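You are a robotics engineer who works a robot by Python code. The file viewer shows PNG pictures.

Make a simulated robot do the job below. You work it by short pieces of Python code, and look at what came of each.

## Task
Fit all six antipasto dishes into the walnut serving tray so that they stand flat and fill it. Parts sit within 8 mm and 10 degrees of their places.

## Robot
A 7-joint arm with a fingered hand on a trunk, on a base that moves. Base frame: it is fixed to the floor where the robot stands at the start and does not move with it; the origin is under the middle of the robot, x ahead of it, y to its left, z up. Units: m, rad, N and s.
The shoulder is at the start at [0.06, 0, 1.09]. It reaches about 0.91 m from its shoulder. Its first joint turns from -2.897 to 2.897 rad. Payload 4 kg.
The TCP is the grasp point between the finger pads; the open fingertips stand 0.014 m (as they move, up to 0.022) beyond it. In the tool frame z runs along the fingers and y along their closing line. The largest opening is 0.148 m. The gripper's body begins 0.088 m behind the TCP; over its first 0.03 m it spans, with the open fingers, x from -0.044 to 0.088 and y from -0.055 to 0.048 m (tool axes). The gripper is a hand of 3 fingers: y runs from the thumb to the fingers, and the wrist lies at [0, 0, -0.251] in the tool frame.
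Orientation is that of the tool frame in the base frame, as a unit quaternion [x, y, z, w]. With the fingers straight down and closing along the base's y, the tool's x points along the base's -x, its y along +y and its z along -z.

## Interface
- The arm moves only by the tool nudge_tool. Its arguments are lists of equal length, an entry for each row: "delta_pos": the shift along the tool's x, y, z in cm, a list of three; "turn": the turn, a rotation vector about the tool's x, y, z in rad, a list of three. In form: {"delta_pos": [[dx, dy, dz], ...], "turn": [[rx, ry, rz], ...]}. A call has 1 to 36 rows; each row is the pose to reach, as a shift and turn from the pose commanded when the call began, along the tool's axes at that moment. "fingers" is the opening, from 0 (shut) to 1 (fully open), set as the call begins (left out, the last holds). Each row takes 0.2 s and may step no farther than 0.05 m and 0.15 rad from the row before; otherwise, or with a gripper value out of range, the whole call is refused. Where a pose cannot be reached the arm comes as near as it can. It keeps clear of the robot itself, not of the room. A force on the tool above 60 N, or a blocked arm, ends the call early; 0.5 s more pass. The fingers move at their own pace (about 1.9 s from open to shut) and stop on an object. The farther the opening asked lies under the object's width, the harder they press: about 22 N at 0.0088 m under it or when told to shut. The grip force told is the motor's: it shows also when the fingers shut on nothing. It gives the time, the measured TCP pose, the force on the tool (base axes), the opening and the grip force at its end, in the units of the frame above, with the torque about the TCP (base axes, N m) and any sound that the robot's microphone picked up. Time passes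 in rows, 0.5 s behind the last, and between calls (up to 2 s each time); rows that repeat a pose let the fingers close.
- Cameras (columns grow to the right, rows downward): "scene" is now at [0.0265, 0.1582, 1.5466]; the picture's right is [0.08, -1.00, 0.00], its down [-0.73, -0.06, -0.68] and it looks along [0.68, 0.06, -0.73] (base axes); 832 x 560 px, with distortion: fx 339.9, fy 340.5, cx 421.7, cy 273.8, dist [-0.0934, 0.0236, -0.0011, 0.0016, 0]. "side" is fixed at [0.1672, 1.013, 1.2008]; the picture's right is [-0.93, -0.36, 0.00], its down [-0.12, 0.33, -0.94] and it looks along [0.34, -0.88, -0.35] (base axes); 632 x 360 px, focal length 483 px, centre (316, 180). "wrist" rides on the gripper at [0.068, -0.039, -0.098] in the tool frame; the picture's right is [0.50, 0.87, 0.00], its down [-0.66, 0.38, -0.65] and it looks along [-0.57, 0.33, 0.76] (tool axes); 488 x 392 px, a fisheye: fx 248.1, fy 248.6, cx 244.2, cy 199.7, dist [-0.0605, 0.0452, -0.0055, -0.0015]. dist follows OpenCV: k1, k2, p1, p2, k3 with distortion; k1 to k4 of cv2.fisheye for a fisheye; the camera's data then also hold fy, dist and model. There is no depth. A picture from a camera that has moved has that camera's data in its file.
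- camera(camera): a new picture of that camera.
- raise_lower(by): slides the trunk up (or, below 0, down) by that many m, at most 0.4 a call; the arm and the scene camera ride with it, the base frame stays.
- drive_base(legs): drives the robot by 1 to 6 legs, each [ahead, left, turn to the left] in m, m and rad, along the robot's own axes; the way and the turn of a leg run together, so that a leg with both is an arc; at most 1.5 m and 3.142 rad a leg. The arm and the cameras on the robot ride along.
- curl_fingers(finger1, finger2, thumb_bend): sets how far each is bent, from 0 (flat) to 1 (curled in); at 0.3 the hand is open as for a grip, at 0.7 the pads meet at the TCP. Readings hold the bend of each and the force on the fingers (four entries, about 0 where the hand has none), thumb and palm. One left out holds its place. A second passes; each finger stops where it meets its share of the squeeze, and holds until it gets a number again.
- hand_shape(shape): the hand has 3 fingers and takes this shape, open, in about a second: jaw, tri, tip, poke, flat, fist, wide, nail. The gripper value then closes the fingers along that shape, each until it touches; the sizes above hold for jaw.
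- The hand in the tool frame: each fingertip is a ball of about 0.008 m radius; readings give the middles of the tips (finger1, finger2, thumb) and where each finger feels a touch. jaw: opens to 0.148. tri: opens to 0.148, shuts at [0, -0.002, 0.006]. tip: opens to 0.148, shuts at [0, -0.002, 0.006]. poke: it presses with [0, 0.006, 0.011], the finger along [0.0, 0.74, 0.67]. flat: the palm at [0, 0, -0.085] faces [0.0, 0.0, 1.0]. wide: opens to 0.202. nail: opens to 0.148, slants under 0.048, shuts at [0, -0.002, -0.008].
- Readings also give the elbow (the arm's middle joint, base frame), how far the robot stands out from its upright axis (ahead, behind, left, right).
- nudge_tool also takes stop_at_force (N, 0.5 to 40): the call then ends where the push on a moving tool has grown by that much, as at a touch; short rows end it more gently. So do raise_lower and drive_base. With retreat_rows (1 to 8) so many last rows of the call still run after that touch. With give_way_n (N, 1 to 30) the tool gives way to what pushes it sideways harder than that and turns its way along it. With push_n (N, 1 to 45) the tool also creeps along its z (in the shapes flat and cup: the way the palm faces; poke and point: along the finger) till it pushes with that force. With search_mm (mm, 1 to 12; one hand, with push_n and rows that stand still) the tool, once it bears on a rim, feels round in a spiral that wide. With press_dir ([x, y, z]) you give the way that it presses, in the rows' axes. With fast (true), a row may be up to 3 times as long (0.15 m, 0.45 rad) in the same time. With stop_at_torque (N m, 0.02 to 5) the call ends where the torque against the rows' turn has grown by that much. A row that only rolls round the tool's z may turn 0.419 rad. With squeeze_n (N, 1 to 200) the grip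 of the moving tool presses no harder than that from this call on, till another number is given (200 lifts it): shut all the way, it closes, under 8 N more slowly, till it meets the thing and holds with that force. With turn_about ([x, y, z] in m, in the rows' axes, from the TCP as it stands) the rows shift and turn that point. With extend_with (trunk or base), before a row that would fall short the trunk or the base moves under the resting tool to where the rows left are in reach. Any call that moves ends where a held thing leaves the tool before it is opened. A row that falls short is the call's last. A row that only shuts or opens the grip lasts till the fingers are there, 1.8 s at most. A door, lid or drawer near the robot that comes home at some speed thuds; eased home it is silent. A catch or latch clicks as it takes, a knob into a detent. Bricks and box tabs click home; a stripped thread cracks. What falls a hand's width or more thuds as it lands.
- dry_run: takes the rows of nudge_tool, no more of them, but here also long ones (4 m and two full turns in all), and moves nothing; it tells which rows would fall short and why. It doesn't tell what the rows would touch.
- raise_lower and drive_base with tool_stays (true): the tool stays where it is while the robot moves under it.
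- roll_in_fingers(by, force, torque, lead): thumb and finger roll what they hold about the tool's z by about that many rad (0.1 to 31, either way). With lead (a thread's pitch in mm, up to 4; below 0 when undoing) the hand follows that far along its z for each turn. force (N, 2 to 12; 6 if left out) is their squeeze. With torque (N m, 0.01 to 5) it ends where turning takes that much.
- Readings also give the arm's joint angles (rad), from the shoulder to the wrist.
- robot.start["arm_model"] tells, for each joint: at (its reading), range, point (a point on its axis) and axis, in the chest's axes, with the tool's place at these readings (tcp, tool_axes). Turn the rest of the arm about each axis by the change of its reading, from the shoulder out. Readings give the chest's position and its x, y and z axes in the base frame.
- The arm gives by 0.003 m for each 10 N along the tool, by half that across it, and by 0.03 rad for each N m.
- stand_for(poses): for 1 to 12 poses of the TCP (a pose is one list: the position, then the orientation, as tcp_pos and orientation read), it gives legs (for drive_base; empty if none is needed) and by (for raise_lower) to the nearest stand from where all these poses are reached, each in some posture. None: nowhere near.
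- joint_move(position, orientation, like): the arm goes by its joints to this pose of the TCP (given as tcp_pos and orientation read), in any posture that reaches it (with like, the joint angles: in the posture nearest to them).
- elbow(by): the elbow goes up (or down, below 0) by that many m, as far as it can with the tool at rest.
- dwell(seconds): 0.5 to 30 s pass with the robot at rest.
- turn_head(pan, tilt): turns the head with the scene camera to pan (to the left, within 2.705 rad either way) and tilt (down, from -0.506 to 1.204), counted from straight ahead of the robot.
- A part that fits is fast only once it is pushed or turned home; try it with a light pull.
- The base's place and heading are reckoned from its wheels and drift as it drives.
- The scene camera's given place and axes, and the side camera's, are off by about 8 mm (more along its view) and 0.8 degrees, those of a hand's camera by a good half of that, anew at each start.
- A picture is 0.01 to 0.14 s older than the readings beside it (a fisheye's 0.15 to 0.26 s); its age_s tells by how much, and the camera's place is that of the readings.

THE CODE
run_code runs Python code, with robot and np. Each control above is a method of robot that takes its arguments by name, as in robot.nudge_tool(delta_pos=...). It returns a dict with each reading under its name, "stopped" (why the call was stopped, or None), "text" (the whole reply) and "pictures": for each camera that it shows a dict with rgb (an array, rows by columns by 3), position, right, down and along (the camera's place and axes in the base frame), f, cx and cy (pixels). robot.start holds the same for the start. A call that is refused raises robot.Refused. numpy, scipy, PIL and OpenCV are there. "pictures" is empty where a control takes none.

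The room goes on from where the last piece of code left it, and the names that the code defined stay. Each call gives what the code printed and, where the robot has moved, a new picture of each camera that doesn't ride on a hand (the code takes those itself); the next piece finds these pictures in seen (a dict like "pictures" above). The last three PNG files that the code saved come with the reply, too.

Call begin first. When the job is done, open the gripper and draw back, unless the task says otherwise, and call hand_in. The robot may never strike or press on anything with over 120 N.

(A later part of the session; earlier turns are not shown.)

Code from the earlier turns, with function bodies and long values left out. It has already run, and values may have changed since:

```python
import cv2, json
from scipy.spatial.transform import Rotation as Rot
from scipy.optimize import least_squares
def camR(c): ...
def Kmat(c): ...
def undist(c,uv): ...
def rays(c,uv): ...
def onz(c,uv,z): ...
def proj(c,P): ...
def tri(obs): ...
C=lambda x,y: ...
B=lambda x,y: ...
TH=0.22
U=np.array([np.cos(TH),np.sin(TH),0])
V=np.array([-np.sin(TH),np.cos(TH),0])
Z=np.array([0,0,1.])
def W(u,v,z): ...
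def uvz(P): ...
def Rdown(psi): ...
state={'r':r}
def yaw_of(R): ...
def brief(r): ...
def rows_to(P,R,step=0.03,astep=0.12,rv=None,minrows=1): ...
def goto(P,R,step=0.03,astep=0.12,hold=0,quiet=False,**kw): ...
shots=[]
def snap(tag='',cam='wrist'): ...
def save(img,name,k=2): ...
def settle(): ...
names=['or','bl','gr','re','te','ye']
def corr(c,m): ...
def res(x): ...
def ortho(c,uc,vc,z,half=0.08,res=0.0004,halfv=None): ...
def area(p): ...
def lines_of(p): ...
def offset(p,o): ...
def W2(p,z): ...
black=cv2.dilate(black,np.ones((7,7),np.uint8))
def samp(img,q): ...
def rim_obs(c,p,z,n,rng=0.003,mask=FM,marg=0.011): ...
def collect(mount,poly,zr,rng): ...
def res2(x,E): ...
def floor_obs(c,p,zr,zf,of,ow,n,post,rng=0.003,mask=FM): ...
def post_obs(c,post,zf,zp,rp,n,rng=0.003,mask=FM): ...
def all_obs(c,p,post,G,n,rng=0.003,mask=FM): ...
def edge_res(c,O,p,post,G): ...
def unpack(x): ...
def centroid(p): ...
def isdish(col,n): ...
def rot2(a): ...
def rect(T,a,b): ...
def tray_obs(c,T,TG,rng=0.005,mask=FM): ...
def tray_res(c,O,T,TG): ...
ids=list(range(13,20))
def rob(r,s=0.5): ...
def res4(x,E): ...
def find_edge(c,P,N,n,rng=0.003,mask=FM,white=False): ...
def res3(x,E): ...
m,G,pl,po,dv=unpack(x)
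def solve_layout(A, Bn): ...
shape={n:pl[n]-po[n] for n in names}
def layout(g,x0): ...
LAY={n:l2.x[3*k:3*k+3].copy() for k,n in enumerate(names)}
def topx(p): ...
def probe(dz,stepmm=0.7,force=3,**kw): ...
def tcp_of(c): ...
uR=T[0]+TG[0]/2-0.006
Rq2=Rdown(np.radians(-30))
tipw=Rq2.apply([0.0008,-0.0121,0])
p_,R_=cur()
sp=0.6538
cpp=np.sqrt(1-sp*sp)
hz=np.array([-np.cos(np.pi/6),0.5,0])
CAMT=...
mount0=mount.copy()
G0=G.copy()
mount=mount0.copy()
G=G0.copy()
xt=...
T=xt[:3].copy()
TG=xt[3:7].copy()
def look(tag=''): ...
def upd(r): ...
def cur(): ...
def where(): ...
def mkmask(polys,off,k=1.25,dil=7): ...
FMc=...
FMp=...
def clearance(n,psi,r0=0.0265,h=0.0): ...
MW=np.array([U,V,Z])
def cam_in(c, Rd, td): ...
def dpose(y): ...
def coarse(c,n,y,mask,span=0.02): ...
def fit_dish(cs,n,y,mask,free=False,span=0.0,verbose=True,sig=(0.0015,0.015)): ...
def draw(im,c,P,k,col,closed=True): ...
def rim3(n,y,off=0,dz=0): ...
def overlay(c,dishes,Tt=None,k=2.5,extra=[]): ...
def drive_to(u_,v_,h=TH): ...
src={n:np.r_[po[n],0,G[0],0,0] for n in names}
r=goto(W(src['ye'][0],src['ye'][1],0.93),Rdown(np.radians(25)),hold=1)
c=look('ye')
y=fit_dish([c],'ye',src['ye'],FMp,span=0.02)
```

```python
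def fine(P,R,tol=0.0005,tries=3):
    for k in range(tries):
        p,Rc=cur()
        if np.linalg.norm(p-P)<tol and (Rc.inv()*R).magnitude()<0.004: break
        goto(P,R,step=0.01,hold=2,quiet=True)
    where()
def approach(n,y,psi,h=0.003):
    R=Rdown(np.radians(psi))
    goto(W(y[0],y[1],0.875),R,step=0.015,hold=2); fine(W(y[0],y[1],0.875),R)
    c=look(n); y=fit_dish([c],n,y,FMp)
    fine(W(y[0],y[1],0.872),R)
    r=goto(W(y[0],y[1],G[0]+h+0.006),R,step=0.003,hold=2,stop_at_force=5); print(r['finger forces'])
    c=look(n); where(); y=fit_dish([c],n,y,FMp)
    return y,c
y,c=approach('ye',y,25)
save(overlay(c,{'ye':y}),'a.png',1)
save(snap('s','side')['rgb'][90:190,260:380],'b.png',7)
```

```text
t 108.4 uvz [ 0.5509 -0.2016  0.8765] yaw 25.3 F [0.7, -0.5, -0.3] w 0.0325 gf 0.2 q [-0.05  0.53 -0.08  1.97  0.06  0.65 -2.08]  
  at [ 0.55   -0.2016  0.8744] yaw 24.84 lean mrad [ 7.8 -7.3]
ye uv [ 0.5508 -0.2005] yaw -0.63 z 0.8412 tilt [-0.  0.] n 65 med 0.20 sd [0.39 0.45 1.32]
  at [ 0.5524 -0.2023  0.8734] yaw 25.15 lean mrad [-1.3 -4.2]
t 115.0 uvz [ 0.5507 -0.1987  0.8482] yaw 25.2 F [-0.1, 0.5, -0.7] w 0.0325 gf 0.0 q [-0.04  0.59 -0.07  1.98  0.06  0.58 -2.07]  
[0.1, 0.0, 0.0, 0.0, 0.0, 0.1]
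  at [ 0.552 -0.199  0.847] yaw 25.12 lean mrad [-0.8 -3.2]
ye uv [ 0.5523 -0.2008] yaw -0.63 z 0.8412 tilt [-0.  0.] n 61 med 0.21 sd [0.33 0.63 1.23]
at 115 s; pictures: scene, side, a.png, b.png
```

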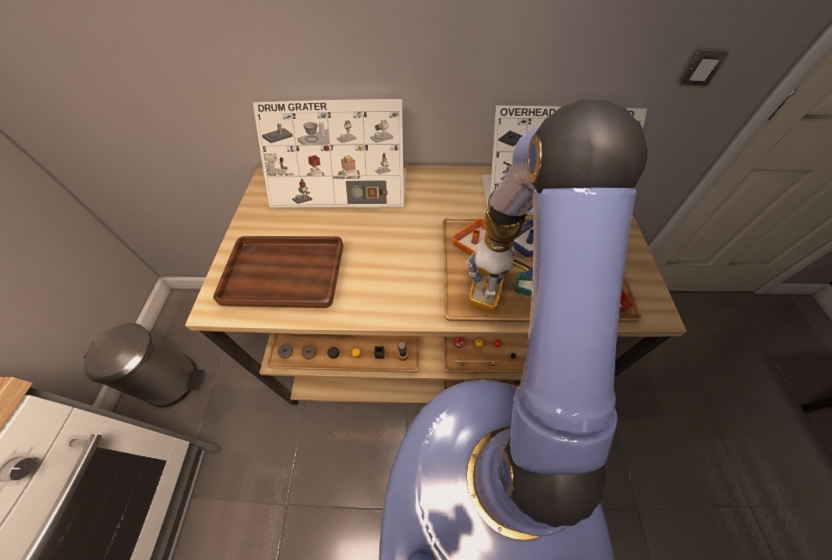

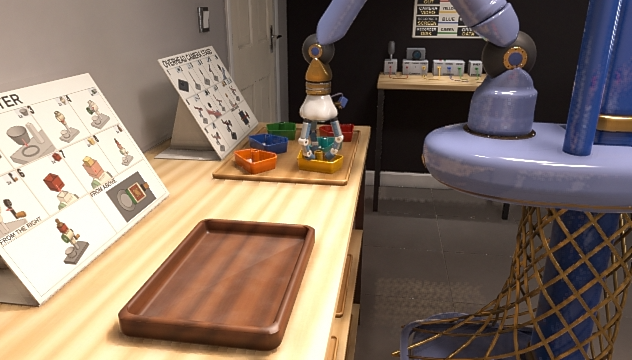

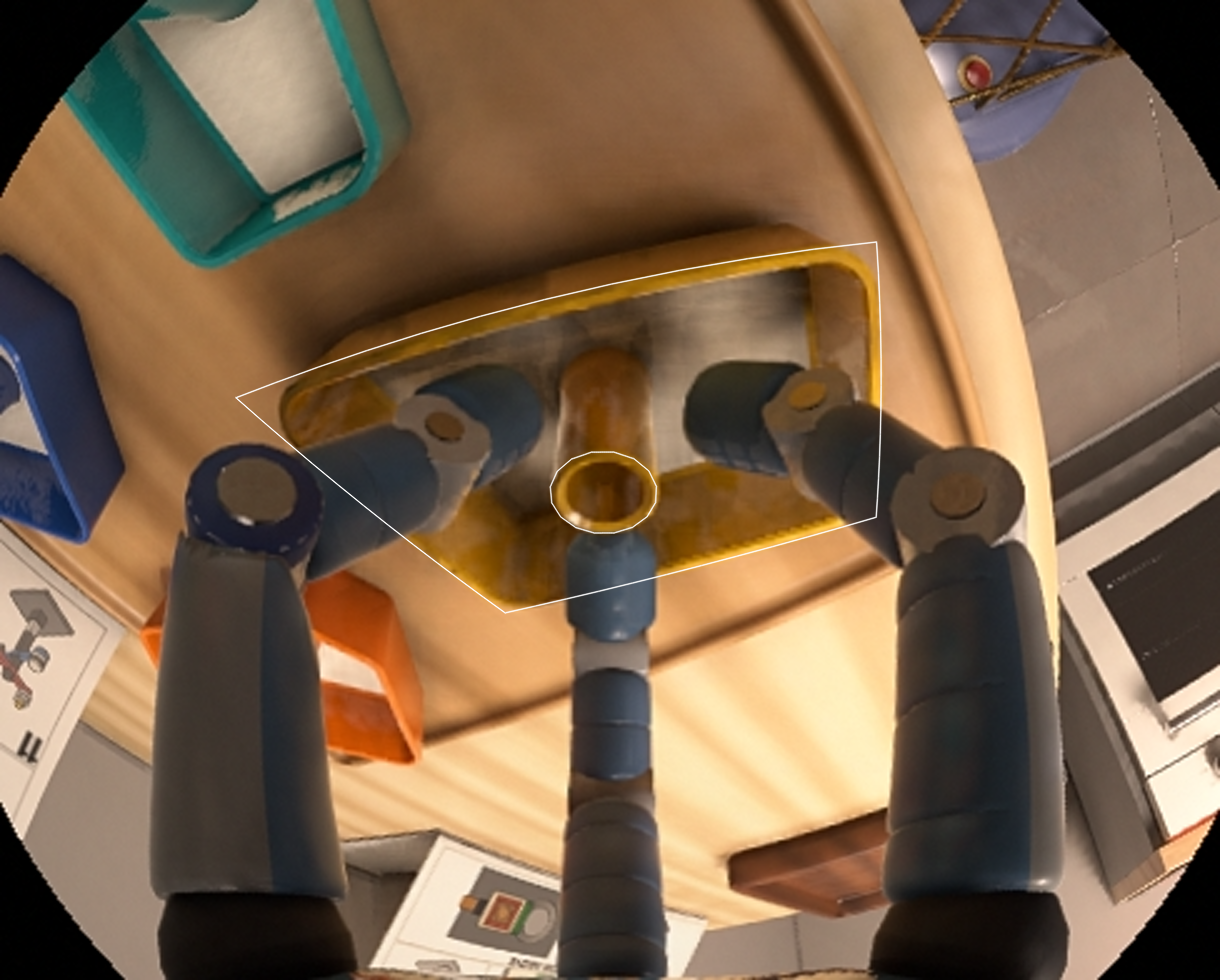

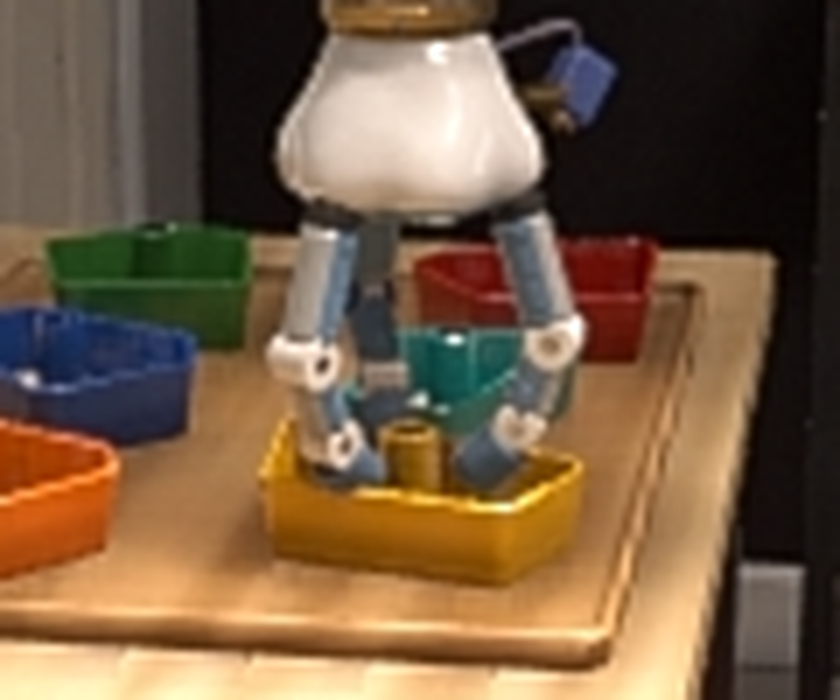

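```python
def still(n=3,**kw): return upd(robot.nudge_tool(delta_pos=[[0,0,0]]*n,turn=[[0,0,0]]*n,**kw))
def rel(du=0,dv=0,dz=0,step=0.005,hold=1,**kw):
    p,R=cur(); return goto(p+W(du,dv,dz),R,step=step,hold=hold,**kw)
def to_hand(y):
    p,R=cur(); Rd,td=dpose(y); Rt=Rot.from_matrix(MW)*R
    return Rt.inv()*Rd,Rt.inv().apply(td-uvz(p))
def from_hand(H,pose=None):
    p,R=pose or cur(); Rt=Rot.from_matrix(MW)*R; Rd=Rt*H[0]; td=uvz(p)+Rt.apply(H[1])
    zz=Rd.apply([0,0,1]); tilt=np.cross([0,0,1],zz); Rz=Rot.from_rotvec(tilt).inv()*Rd
    return np.r_[td[:2],Rz.as_rotvec()[2],td[2],tilt[:2]]
r=still(5,fingers=0.0,squeeze_n=14); brief(r); print(r['fingertips'],r['finger forces'])
r=settle(); brief(r); print(r['fingertips'],r['finger forces'])
c1=look('grip'); where(); y1=fit_dish([c1],'ye',y,FMc); H=to_hand(y1); print(H[1],H[0].as_rotvec())
r=rel(dz=0.02,step=0.003); r=rel(dz=0.06,step=0.01); r=upd(robot.dwell(seconds=1)); brief(r); print(r['fingertips'],r['finger forces'])
c2=look('lift'); where(); yp=from_hand(H); print(yp); y2=fit_dish([c2],'ye',yp,FMc,free=True)
save(np.hstack([overlay(c1,{'ye':y1})[150:750,150:1050],overlay(c2,{'ye':yp})[150:750,150:1050]]),'a.png',1)
save(snap('s','side')['rgb'][70:170,260:380],'b.png',7)
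```

```text
t 116.8 uvz [ 0.5507 -0.1987  0.8481] yaw 25.2 F [-0.2, -0.5, 0.2] w 0.0145 gf 9.8 q [-0.04  0.59 -0.07  1.98  0.06  0.58 -2.07]  
[[0.0128, 0.0079, 0.0067], [-0.0132, 0.0082, 0.0062], [-0.0009, -0.0149, 0.0058]] [9.5, 8.2, 0.0, 0.1, 9.6, 0.0]
t 117.3 uvz [ 0.5507 -0.1987  0.8482] yaw 25.2 F [-0.5, 0.1, 0.1] w 0.0145 gf 9.4 q [-0.04  0.59 -0.07  1.98  0.06  0.58 -2.07]  
[[0.0128, 0.0079, 0.0067], [-0.0132, 0.0082, 0.0062], [-0.0009, -0.0149, 0.0058]] [9.5, 8.4, 0.0, 0.0, 9.6, 0.0]
  at [ 0.5519 -0.199   0.8469] yaw 25.11 lean mrad [-0.7 -3.6]
ye uv [ 0.5515 -0.1979] yaw -0.21 z 0.8412 tilt [-0.  0.] n 52 med 0.20 sd [0.34 0.67 1.64]
[-0.0001  0.0012  0.0058] [-0.6882  3.0638 -0.0053]
t 119.0 uvz [ 0.5511 -0.1985  0.8686] yaw 25.2 F [0.7, 0.6, -0.9] w 0.0146 gf 14.3 q [-0.05  0.55 -0.07  1.97  0.06  0.63 -2.06]  
t 120.8 uvz [ 0.5514 -0.2011  0.9282] yaw 25.2 F [-0.2, -1.0, -0.1] w 0.0146 gf 14.0 q [-0.04  0.42 -0.07  1.94  0.04  0.78 -2.05]  
t 121.8 uvz [ 0.5515 -0.2011  0.9279] yaw 25.2 F [0.4, 0.2, -1.4] w 0.0146 gf 13.8 q [-0.04  0.42 -0.07  1.94  0.04  0.78 -2.05]  
[[0.0128, 0.0079, 0.0067], [-0.0134, 0.0079, 0.005], [-0.0004, -0.0137, 0.0063]] [13.1, 12.0, 0.1, 0.0, 14.0, 0.0]
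  at [ 0.5515 -0.2002  0.9291] yaw 25.17 lean mrad [-0.7 -2.1]
[ 0.5512 -0.199  -0.0025  0.9233  0.0015  0.0001]
ye uv [ 0.551  -0.1998] yaw -0.36 z 0.9235 tilt [ 0.1 -0.1] n 51 med 0.18 sd [0.65 1.3  1.48]
at 122 s; pictures: scene, side, a.png, b.png
```

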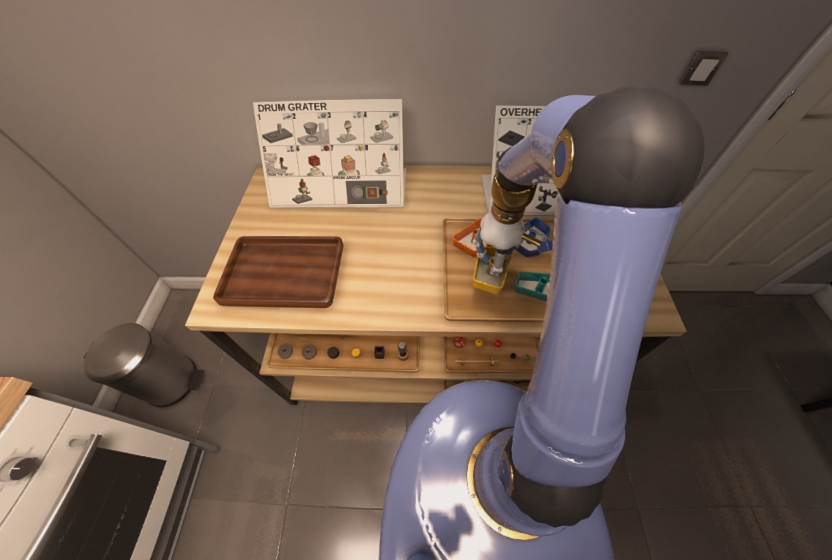

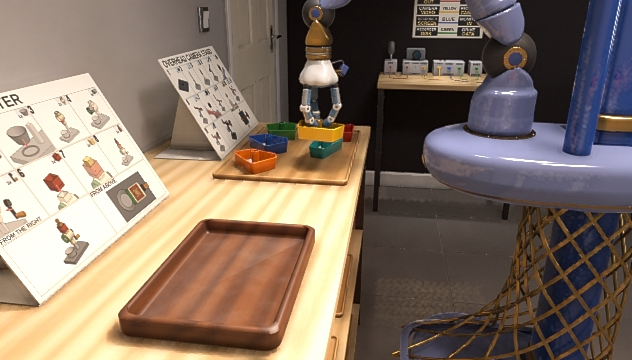

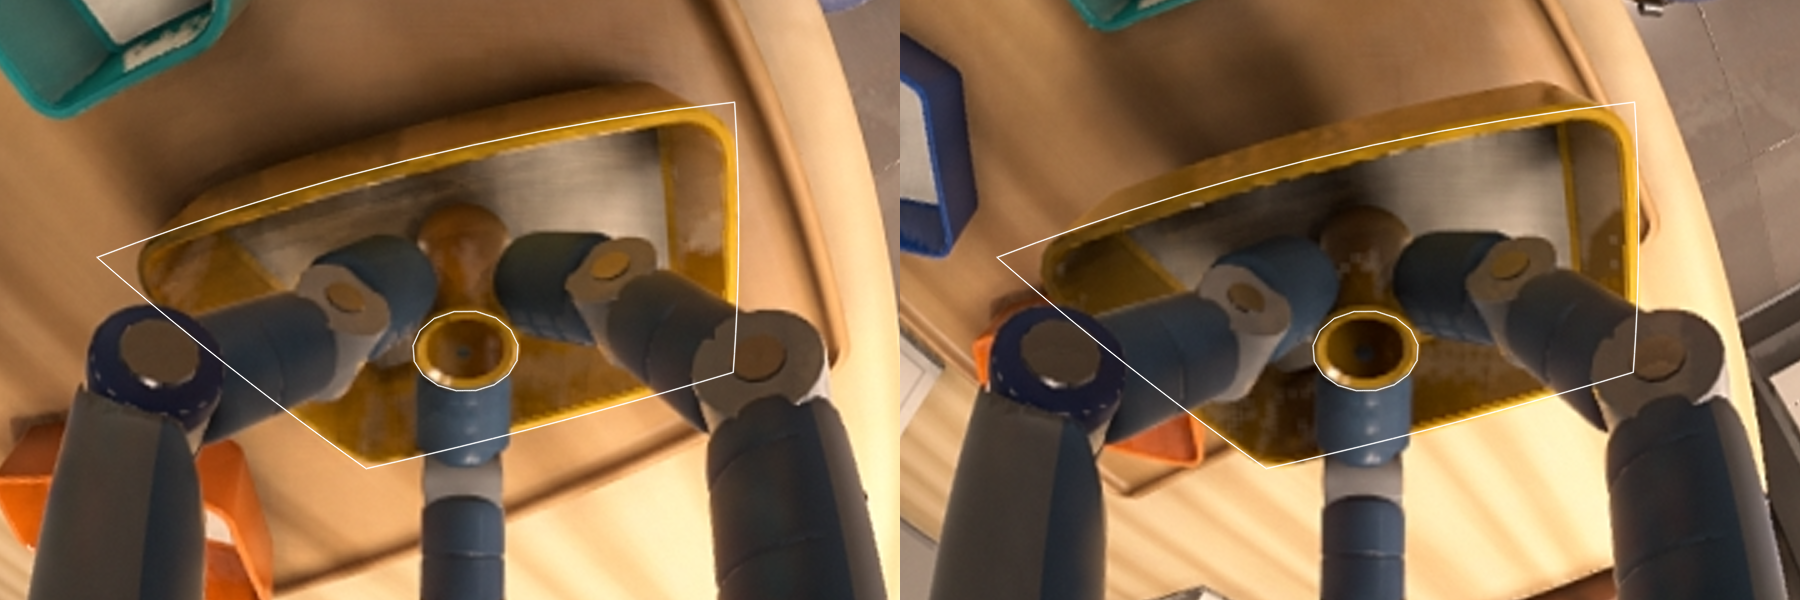

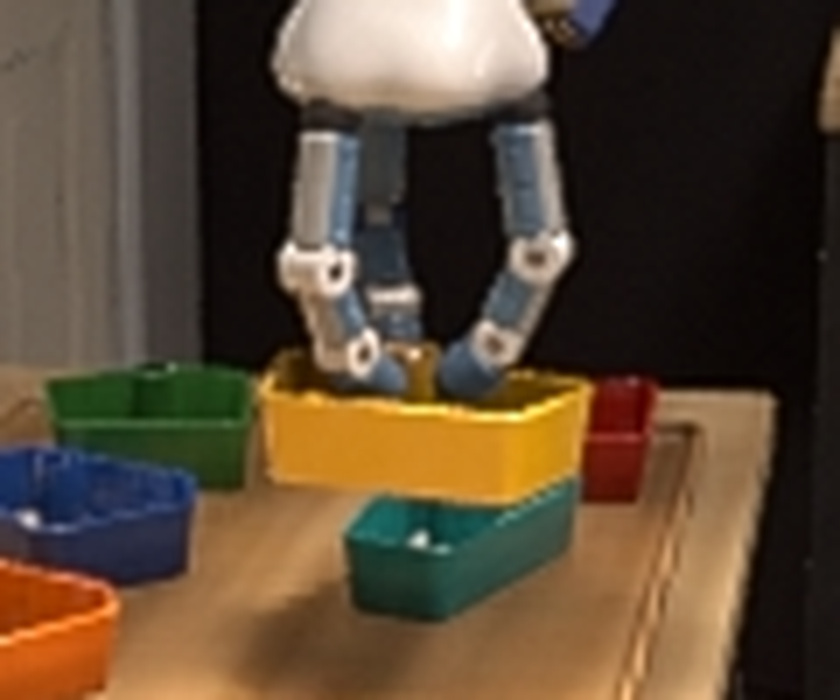

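```python
# keep an estimate of the commanded pose, so that noise is not fed back
def meas():
    if state.get('pose') is None:
        c=dict(robot.camera(camera='wrist')['pictures']['wrist']); state['pose']=tcp_of(c)
    return state['pose']
CMD={'p':None}
def reset_cmd():
    p,R=meas(); CMD.update(p=p.copy(),R=R,k=1)
def mv(P,R,step=0.03,astep=0.12,hold=2,quiet=False,**kw):
    if CMD['p'] is None: reset_cmd()
    P=np.asarray(P,float); p0,Rc=CMD['p'],CMD['R']
    d=Rc.inv().apply(P-p0); rv=(Rc.inv()*R).as_rotvec()
    n=int(max(1,np.ceil(np.linalg.norm(d)/step),np.ceil(np.linalg.norm(rv)/astep)))
    f=np.r_[np.arange(1,n+1)/n,np.ones(hold)]; assert len(f)<=36,len(f)
    r=upd(robot.nudge_tool(delta_pos=[list(d*100*t) for t in f],turn=[list(rv*t) for t in f],**kw))
    if r['stopped']: reset_cmd(); brief(r); return r
    p,Rm=meas(); CMD['k']=min(CMD['k']+1,4); g=1/CMD['k']
    CMD['p']=P+g*(p-P); CMD['R']=R*Rot.from_rotvec(g*(R.inv()*Rm).as_rotvec())
    if not quiet: print('t',r['time'],'at',uvz(p),'err mm',np.round(uvz(p-P)*1000,1),'rot mrad',np.round(uvz((Rm*R.inv()).as_rotvec())*1000,0),'F',r['force'],'w',r['grip_width'],'q7',r['joint angles'][6])
    return r
_drive_to=drive_to
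def drive_to(u_,v_,h=TH):
    r=_drive_to(u_,v_,h); settle(); reset_cmd(); return r
def held_mask(c,n,H):
    y=from_hand(H,tcp_of(shots[-1])); q=proj(c,np.vstack([rim3(n,y,0.002),rim3(n,y,0.0,-0.034)])@MW)
    f=np.zeros((392,488),np.uint8); cv2.fillConvexPoly(f,cv2.convexHull(np.round(q).astype(np.int32)),1)
    return (cv2.dilate(f,np.ones((5,5),np.uint8))>0)|FMc
placed={}   # poses in the tray's frame
def tray2w(Tt,l,z): return np.r_[Tt[:2]+rot2(Tt[2])@l[:2],l[2]+Tt[2],z,0,0]
def w2tray(Tt,y): return np.r_[rot2(-Tt[2])@(y[:2]-Tt[:2]),y[2]-Tt[2]]
ZR=[0.840]
def placed_mask(c,Tt):
    f=np.zeros((392,488),np.uint8)
    for n,l in placed.items():
        y=tray2w(Tt,l,ZR[0]); P=rim3(n,y,0.001); Q=np.vstack([np.linspace(P[i],P[(i+1)%len(P)],8) for i in range(len(P))])
        cv2.fillPoly(f,[np.round(proj(c,Q@MW)).astype(np.int32)],1)
    return f>0
def fit_tray(views,T0,rngs=(0.008,0.005,0.004)):
    Tt=np.array(T0,float)
    for rng in rngs:
        Os=[(c,tray_obs(c,Tt,TG,rng,mk)) for c,mk in views]; Os=[o for o in Os if o[1] is not None]
        so=least_squares(lambda t:np.r_[0.5*rob(np.concatenate([tray_res(c,O,t,TG) for c,O in Os]),0.4),(t-T0)/[0.01,0.01,0.03]],Tt,x_scale=0.001); Tt=so.x
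    print('tray',Tt,'med %.2f'%(2*np.median(np.abs(so.fun))))
    for c,O in Os:
        rr=tray_res(c,O,Tt,TG); print('   ',[(e,int((O[0]==e).sum()),round(float(np.median(rr[O[0]==e])),2)) for e in range(4) if (O[0]==e).any()])
    return Tt
reset_cmd()
mv(W(0.55,-0.20,0.95),Rdown(np.radians(-30)))
drive_to(0.063,0.27)
views=[]
for (uu,vv,zz,yy) in [(0.60,0.33,0.96,-30),(0.64,0.40,0.93,-30),(0.62,0.36,0.95,-135),(0.56,0.36,0.95,-200)]:
    mv(W(uu,vv,zz),Rdown(np.radians(yy))); c=look('T'); views.append((c,held_mask(c,'ye',H)))
Tn=fit_tray(views,T)
yh=[fit_dish([views[-1][0]],'ye',from_hand(H),FMc,free=True)]; print(from_hand(H))
ims=[overlay(c,{},Tn,k=1.8) for c,mk in views]
save(np.vstack([np.hstack(ims[:2]),np.hstack(ims[2:])]),'a.png',1)
```

```text
t 124.0 at [ 0.5505 -0.1992  0.9491] err mm [ 0.5  0.8 -0.9] rot mrad [ 4. -5. -2.] F [0.1, 0.0, -1.2] w 0.0141 q7 -1.192
t 128.1 uvz [0.5432 0.2572 0.95  ] yaw -29.6 F [-0.3, 0.0, -1.9] w 0.014 gf 14.1 q [-0.23  0.39 -0.3   1.93  0.16  0.84 -1.19]  
  base [0.0609 0.2556] 0.228
t 130.3 at [0.5982 0.332  0.9609] err mm [-1.8  2.   0.9] rot mrad [ 2. -1.  6.] F [-0.2, 0.8, -0.5] w 0.0141 q7 -1.019
t 131.8 at [0.6396 0.3987 0.9307] err mm [-0.4 -1.3  0.7] rot mrad [ 2. -2. -2.] F [-1.1, -0.3, 0.1] w 0.0143 q7 -0.895
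t 135.9 at [0.6204 0.3599 0.95  ] err mm [ 0.4 -0.1 -0. ] rot mrad [ 3. -4.  3.] F [0.1, 0.2, -1.0] w 0.0144 q7 0.642
t 138.8 at [0.5605 0.3607 0.9504] err mm [0.5 0.7 0.4] rot mrad [1. 7. 1.] F [0.7, 0.2, -1.1] w 0.0144 q7 1.639
tray [ 0.6075  0.3241 -0.0014] med 0.26
    [(0, 28, -0.33), (2, 35, 0.19), (3, 43, -0.1)]
    [(0, 29, 0.31), (2, 17, -0.01)]
    [(0, 20, 0.27), (1, 18, -0.45), (2, 14, -1.02), (3, 20, -0.19)]
    [(0, 19, 0.51), (1, 3, -0.88), (2, 32, 0.28)]
ye uv [0.5596 0.3606] yaw 135.72 z 0.9454 tilt [-0.2  0.8] n 61 med 0.31 sd [0.82 0.86 1.76]
[ 0.5599  0.3596  2.3513  0.9446 -0.0011  0.0104]
at 139 s; pictures: scene, side, a.png
```

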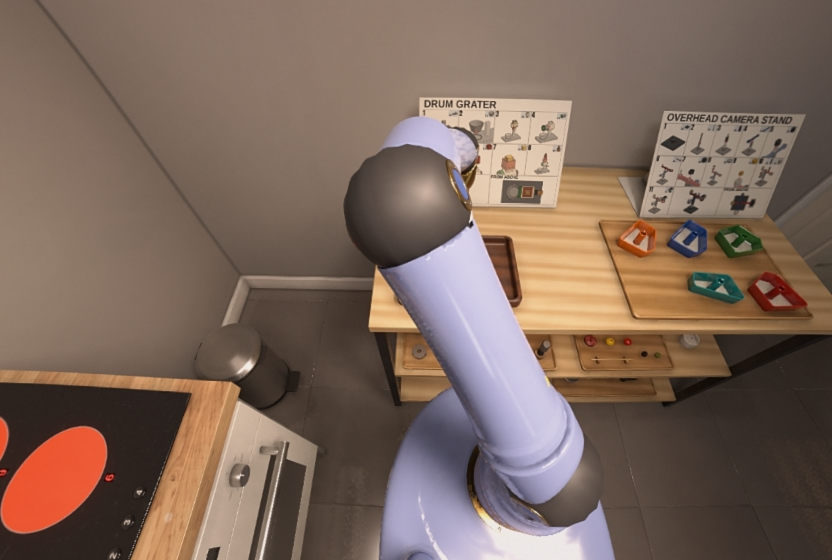

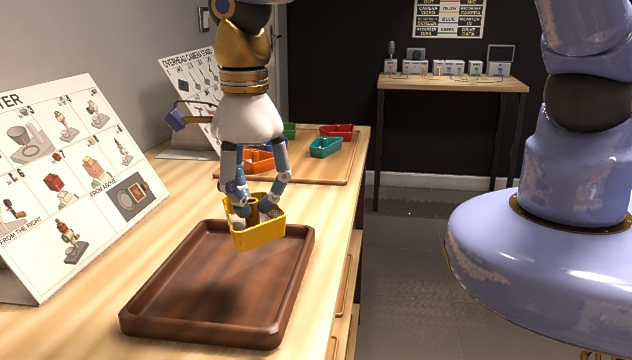

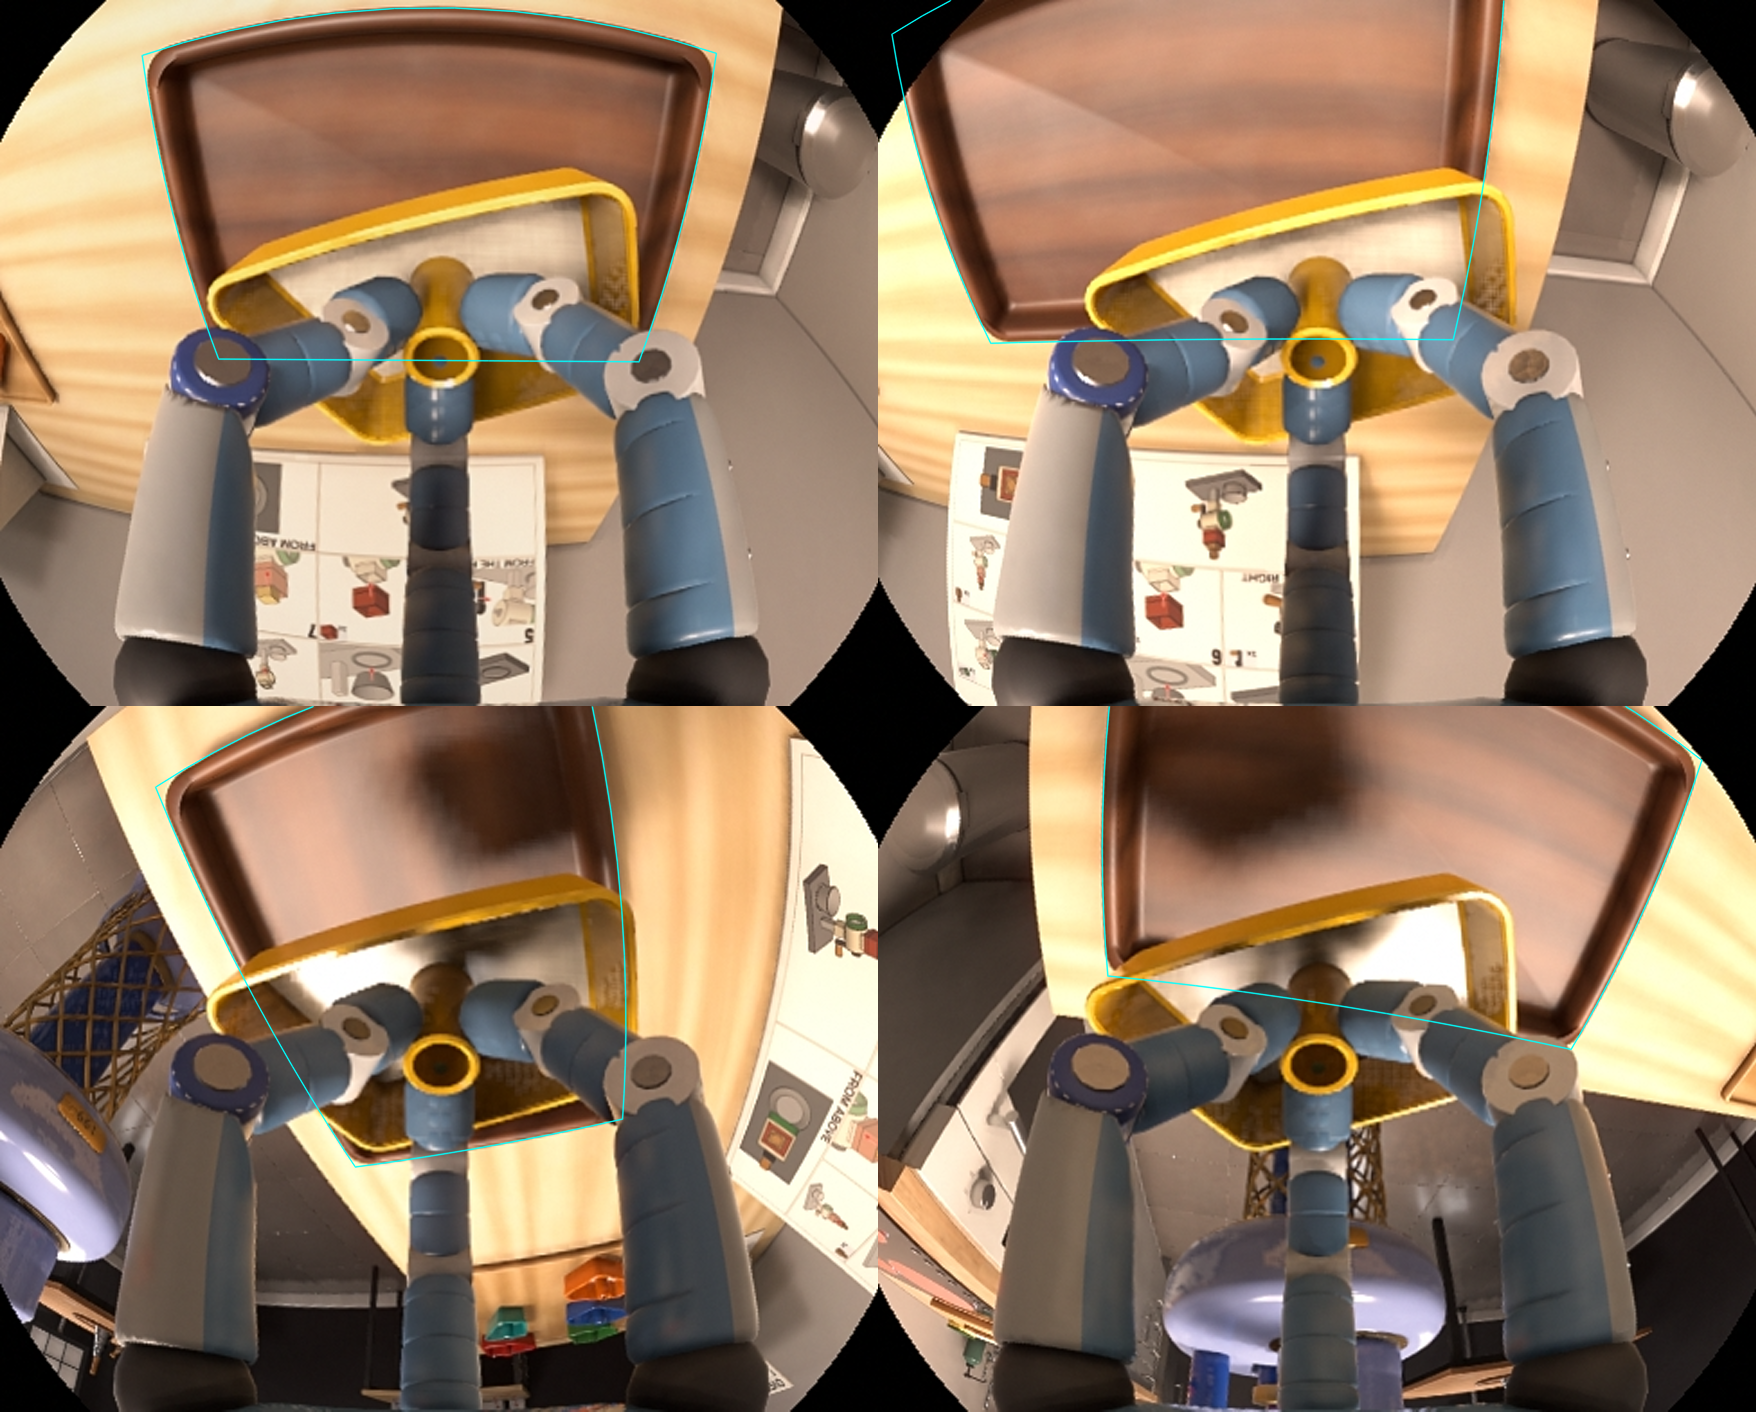

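```python
def refit_hand(n,H,imgs):
    c=look('h'); cs=[dict(c,rgb=i) for i in imgs]+[c]
    y0=from_hand(H); y=fit_dish(cs,n,y0,FMc,free=True,sig=(0.0005,0.006)); print('   change mm/deg',np.round((y-y0)*[1000,1000,57.3,1000,57.3,57.3],2))
    return to_hand(y)
def hand_for(y,H):
    Rd,td=dpose(y); Rt=Rd*H[0].inv(); p=td-Rt.apply(H[1])
    return MW.T@p,Rot.from_matrix(MW.T)*Rt
def derr(n,H,Tt,l):
    y=from_hand(H,meas()); e=w2tray(Tt,y)-l; e[2]=(e[2]+np.pi)%(2*np.pi)-np.pi
    print('   %s off target mm %.1f %.1f, deg %.2f, rim z %.4f, tilt'%(n,e[0]*1000,e[1]*1000,np.degrees(e[2]),y[3]),np.round(np.degrees(y[4:]),1)); return e
H=refit_hand('ye',H,[c['rgb'] for c,mk in views]); print(H[1])
tgt=LAY['ye'].copy()
mv(*hand_for(tray2w(Tn,tgt,0.92),H)); derr('ye',H,Tn,tgt)
mv(*hand_for(tray2w(Tn,tgt,0.874),H),step=0.01); derr('ye',H,Tn,tgt)
c=look('hover'); save(overlay(c,{'ye':from_hand(H)},Tn),'a.png',1)
save(snap('s','side')['rgb'][200:360,105:330],'b.png',5)
```

```text
ye uv [0.5593 0.3606] yaw 132.89 z 0.9449 tilt [-0.2  0.7] n 213 med 0.46 sd [0.44 0.38 0.65]
   change mm/deg [-0.65  1.03 -1.83  0.32 -0.14  0.16]
[-0.0011  0.0005  0.0055]
t 141.7 at [0.6453 0.4286 0.9251] err mm [ 0.8  0.1 -0.4] rot mrad [ 1.  1. -5.] F [0.3, -0.1, -1.5] w 0.0144 q7 0.75
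   ye off target mm 0.7 0.1, deg -0.31, rim z 0.9196, tilt [0. 0.]
t 143.6 at [0.6453 0.4289 0.8783] err mm [ 0.8  0.4 -1.1] rot mrad [ 1. -0. -0.] F [0.6, -0.1, -1.3] w 0.0144 q7 0.705
   ye off target mm 0.8 0.4, deg -0.02, rim z 0.8729, tilt [ 0. -0.]
at 144 s; pictures: scene, side, a.png, b.png
```

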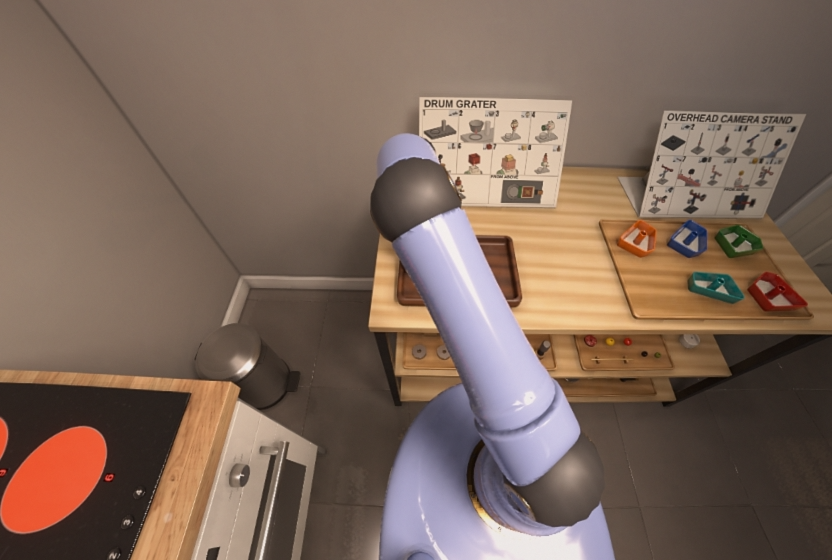

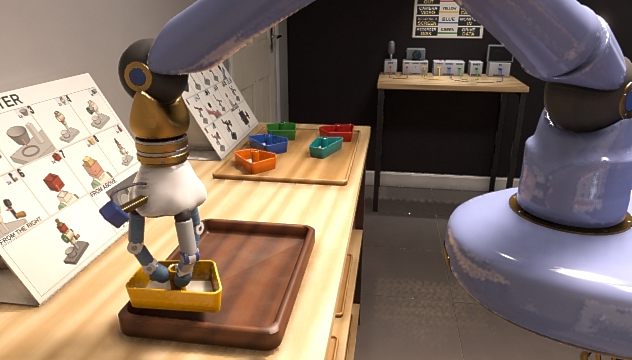

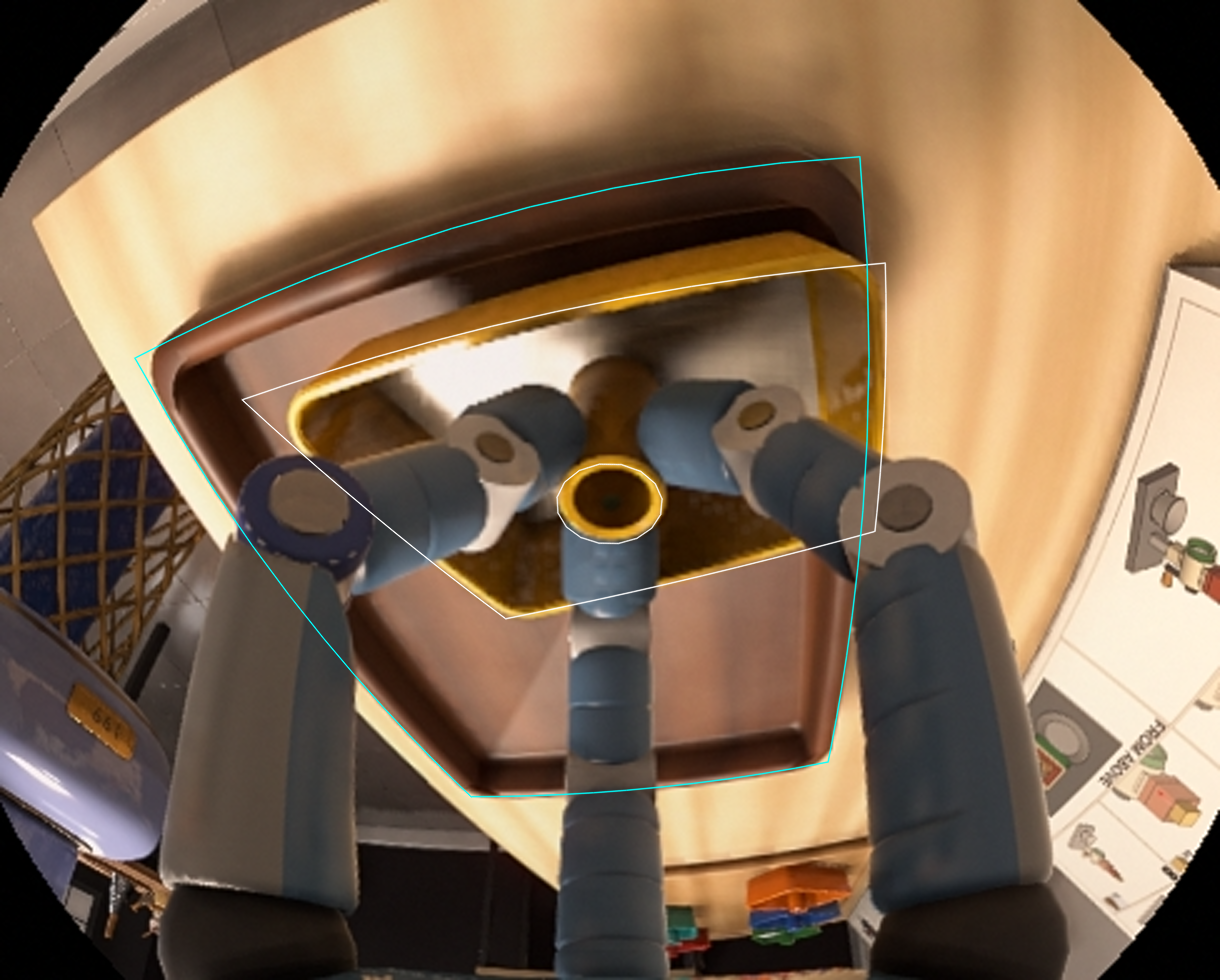

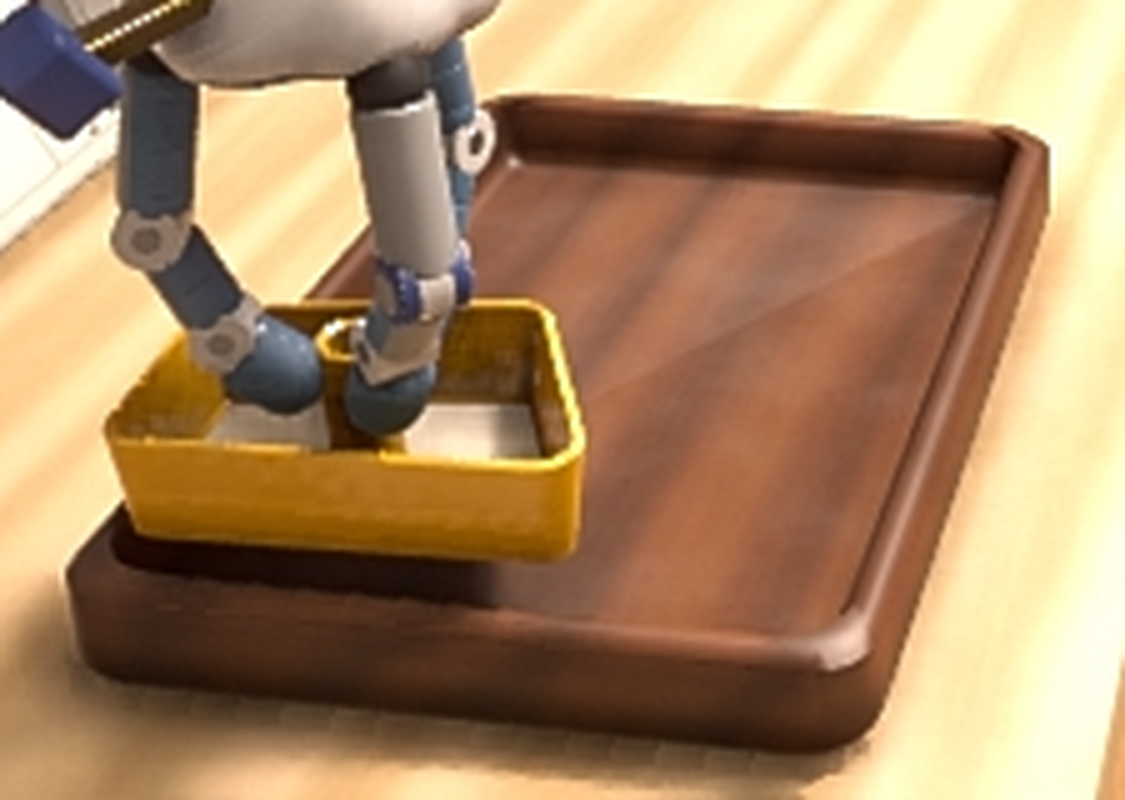

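```python
H2=H
c1s=[q for q in shots if q['tag']=='grip'][-1]; state['pose']=tcp_of(c1s); H1=to_hand(y1); state['pose']=None
def ortho_dish(c,n,y,dz=0,half=0.085,res=0.0002,lines=True):
    cc=cam_in(c,*dpose(y)); im=ortho(cc,0,0,G[0]+dz,half=half,res=res).copy()
    if lines:
        for off in (0,-0.0035):
            q=(half/res-offset(shape[n],off)[:,::-1]/res); cv2.polylines(im,[np.round(q*16).astype(np.int32)],True,(255,255,255),1,cv2.LINE_AA,4)
        cv2.circle(im,(int(half/res),)*2,3,(255,0,0),-1)
    return im
cv_=views[0][0]; ps_=tcp_of([q for q in shots if q['tag']=='T'][0])
save(np.hstack([ortho_dish(cv_,'ye',from_hand(H1,ps_)),ortho_dish(cv_,'ye',from_hand(H2,ps_))]),'a.png',1)
cs=snap('s','side'); im=ortho(cs,0.61,0.38,0.873,half=0.13,halfv=0.12,res=0.0004); im2=ortho(cs,0.61,0.38,0.832,half=0.13,halfv=0.12,res=0.0004)
for i_ in (im,im2):
    for x_ in range(0,600,50): cv2.line(i_,(x_,0),(x_,650),(0,255,255),1)
save(np.hstack([im,im2]),'b.png',1.3)
```

```text
at 144 s; pictures: a.png, b.png
```

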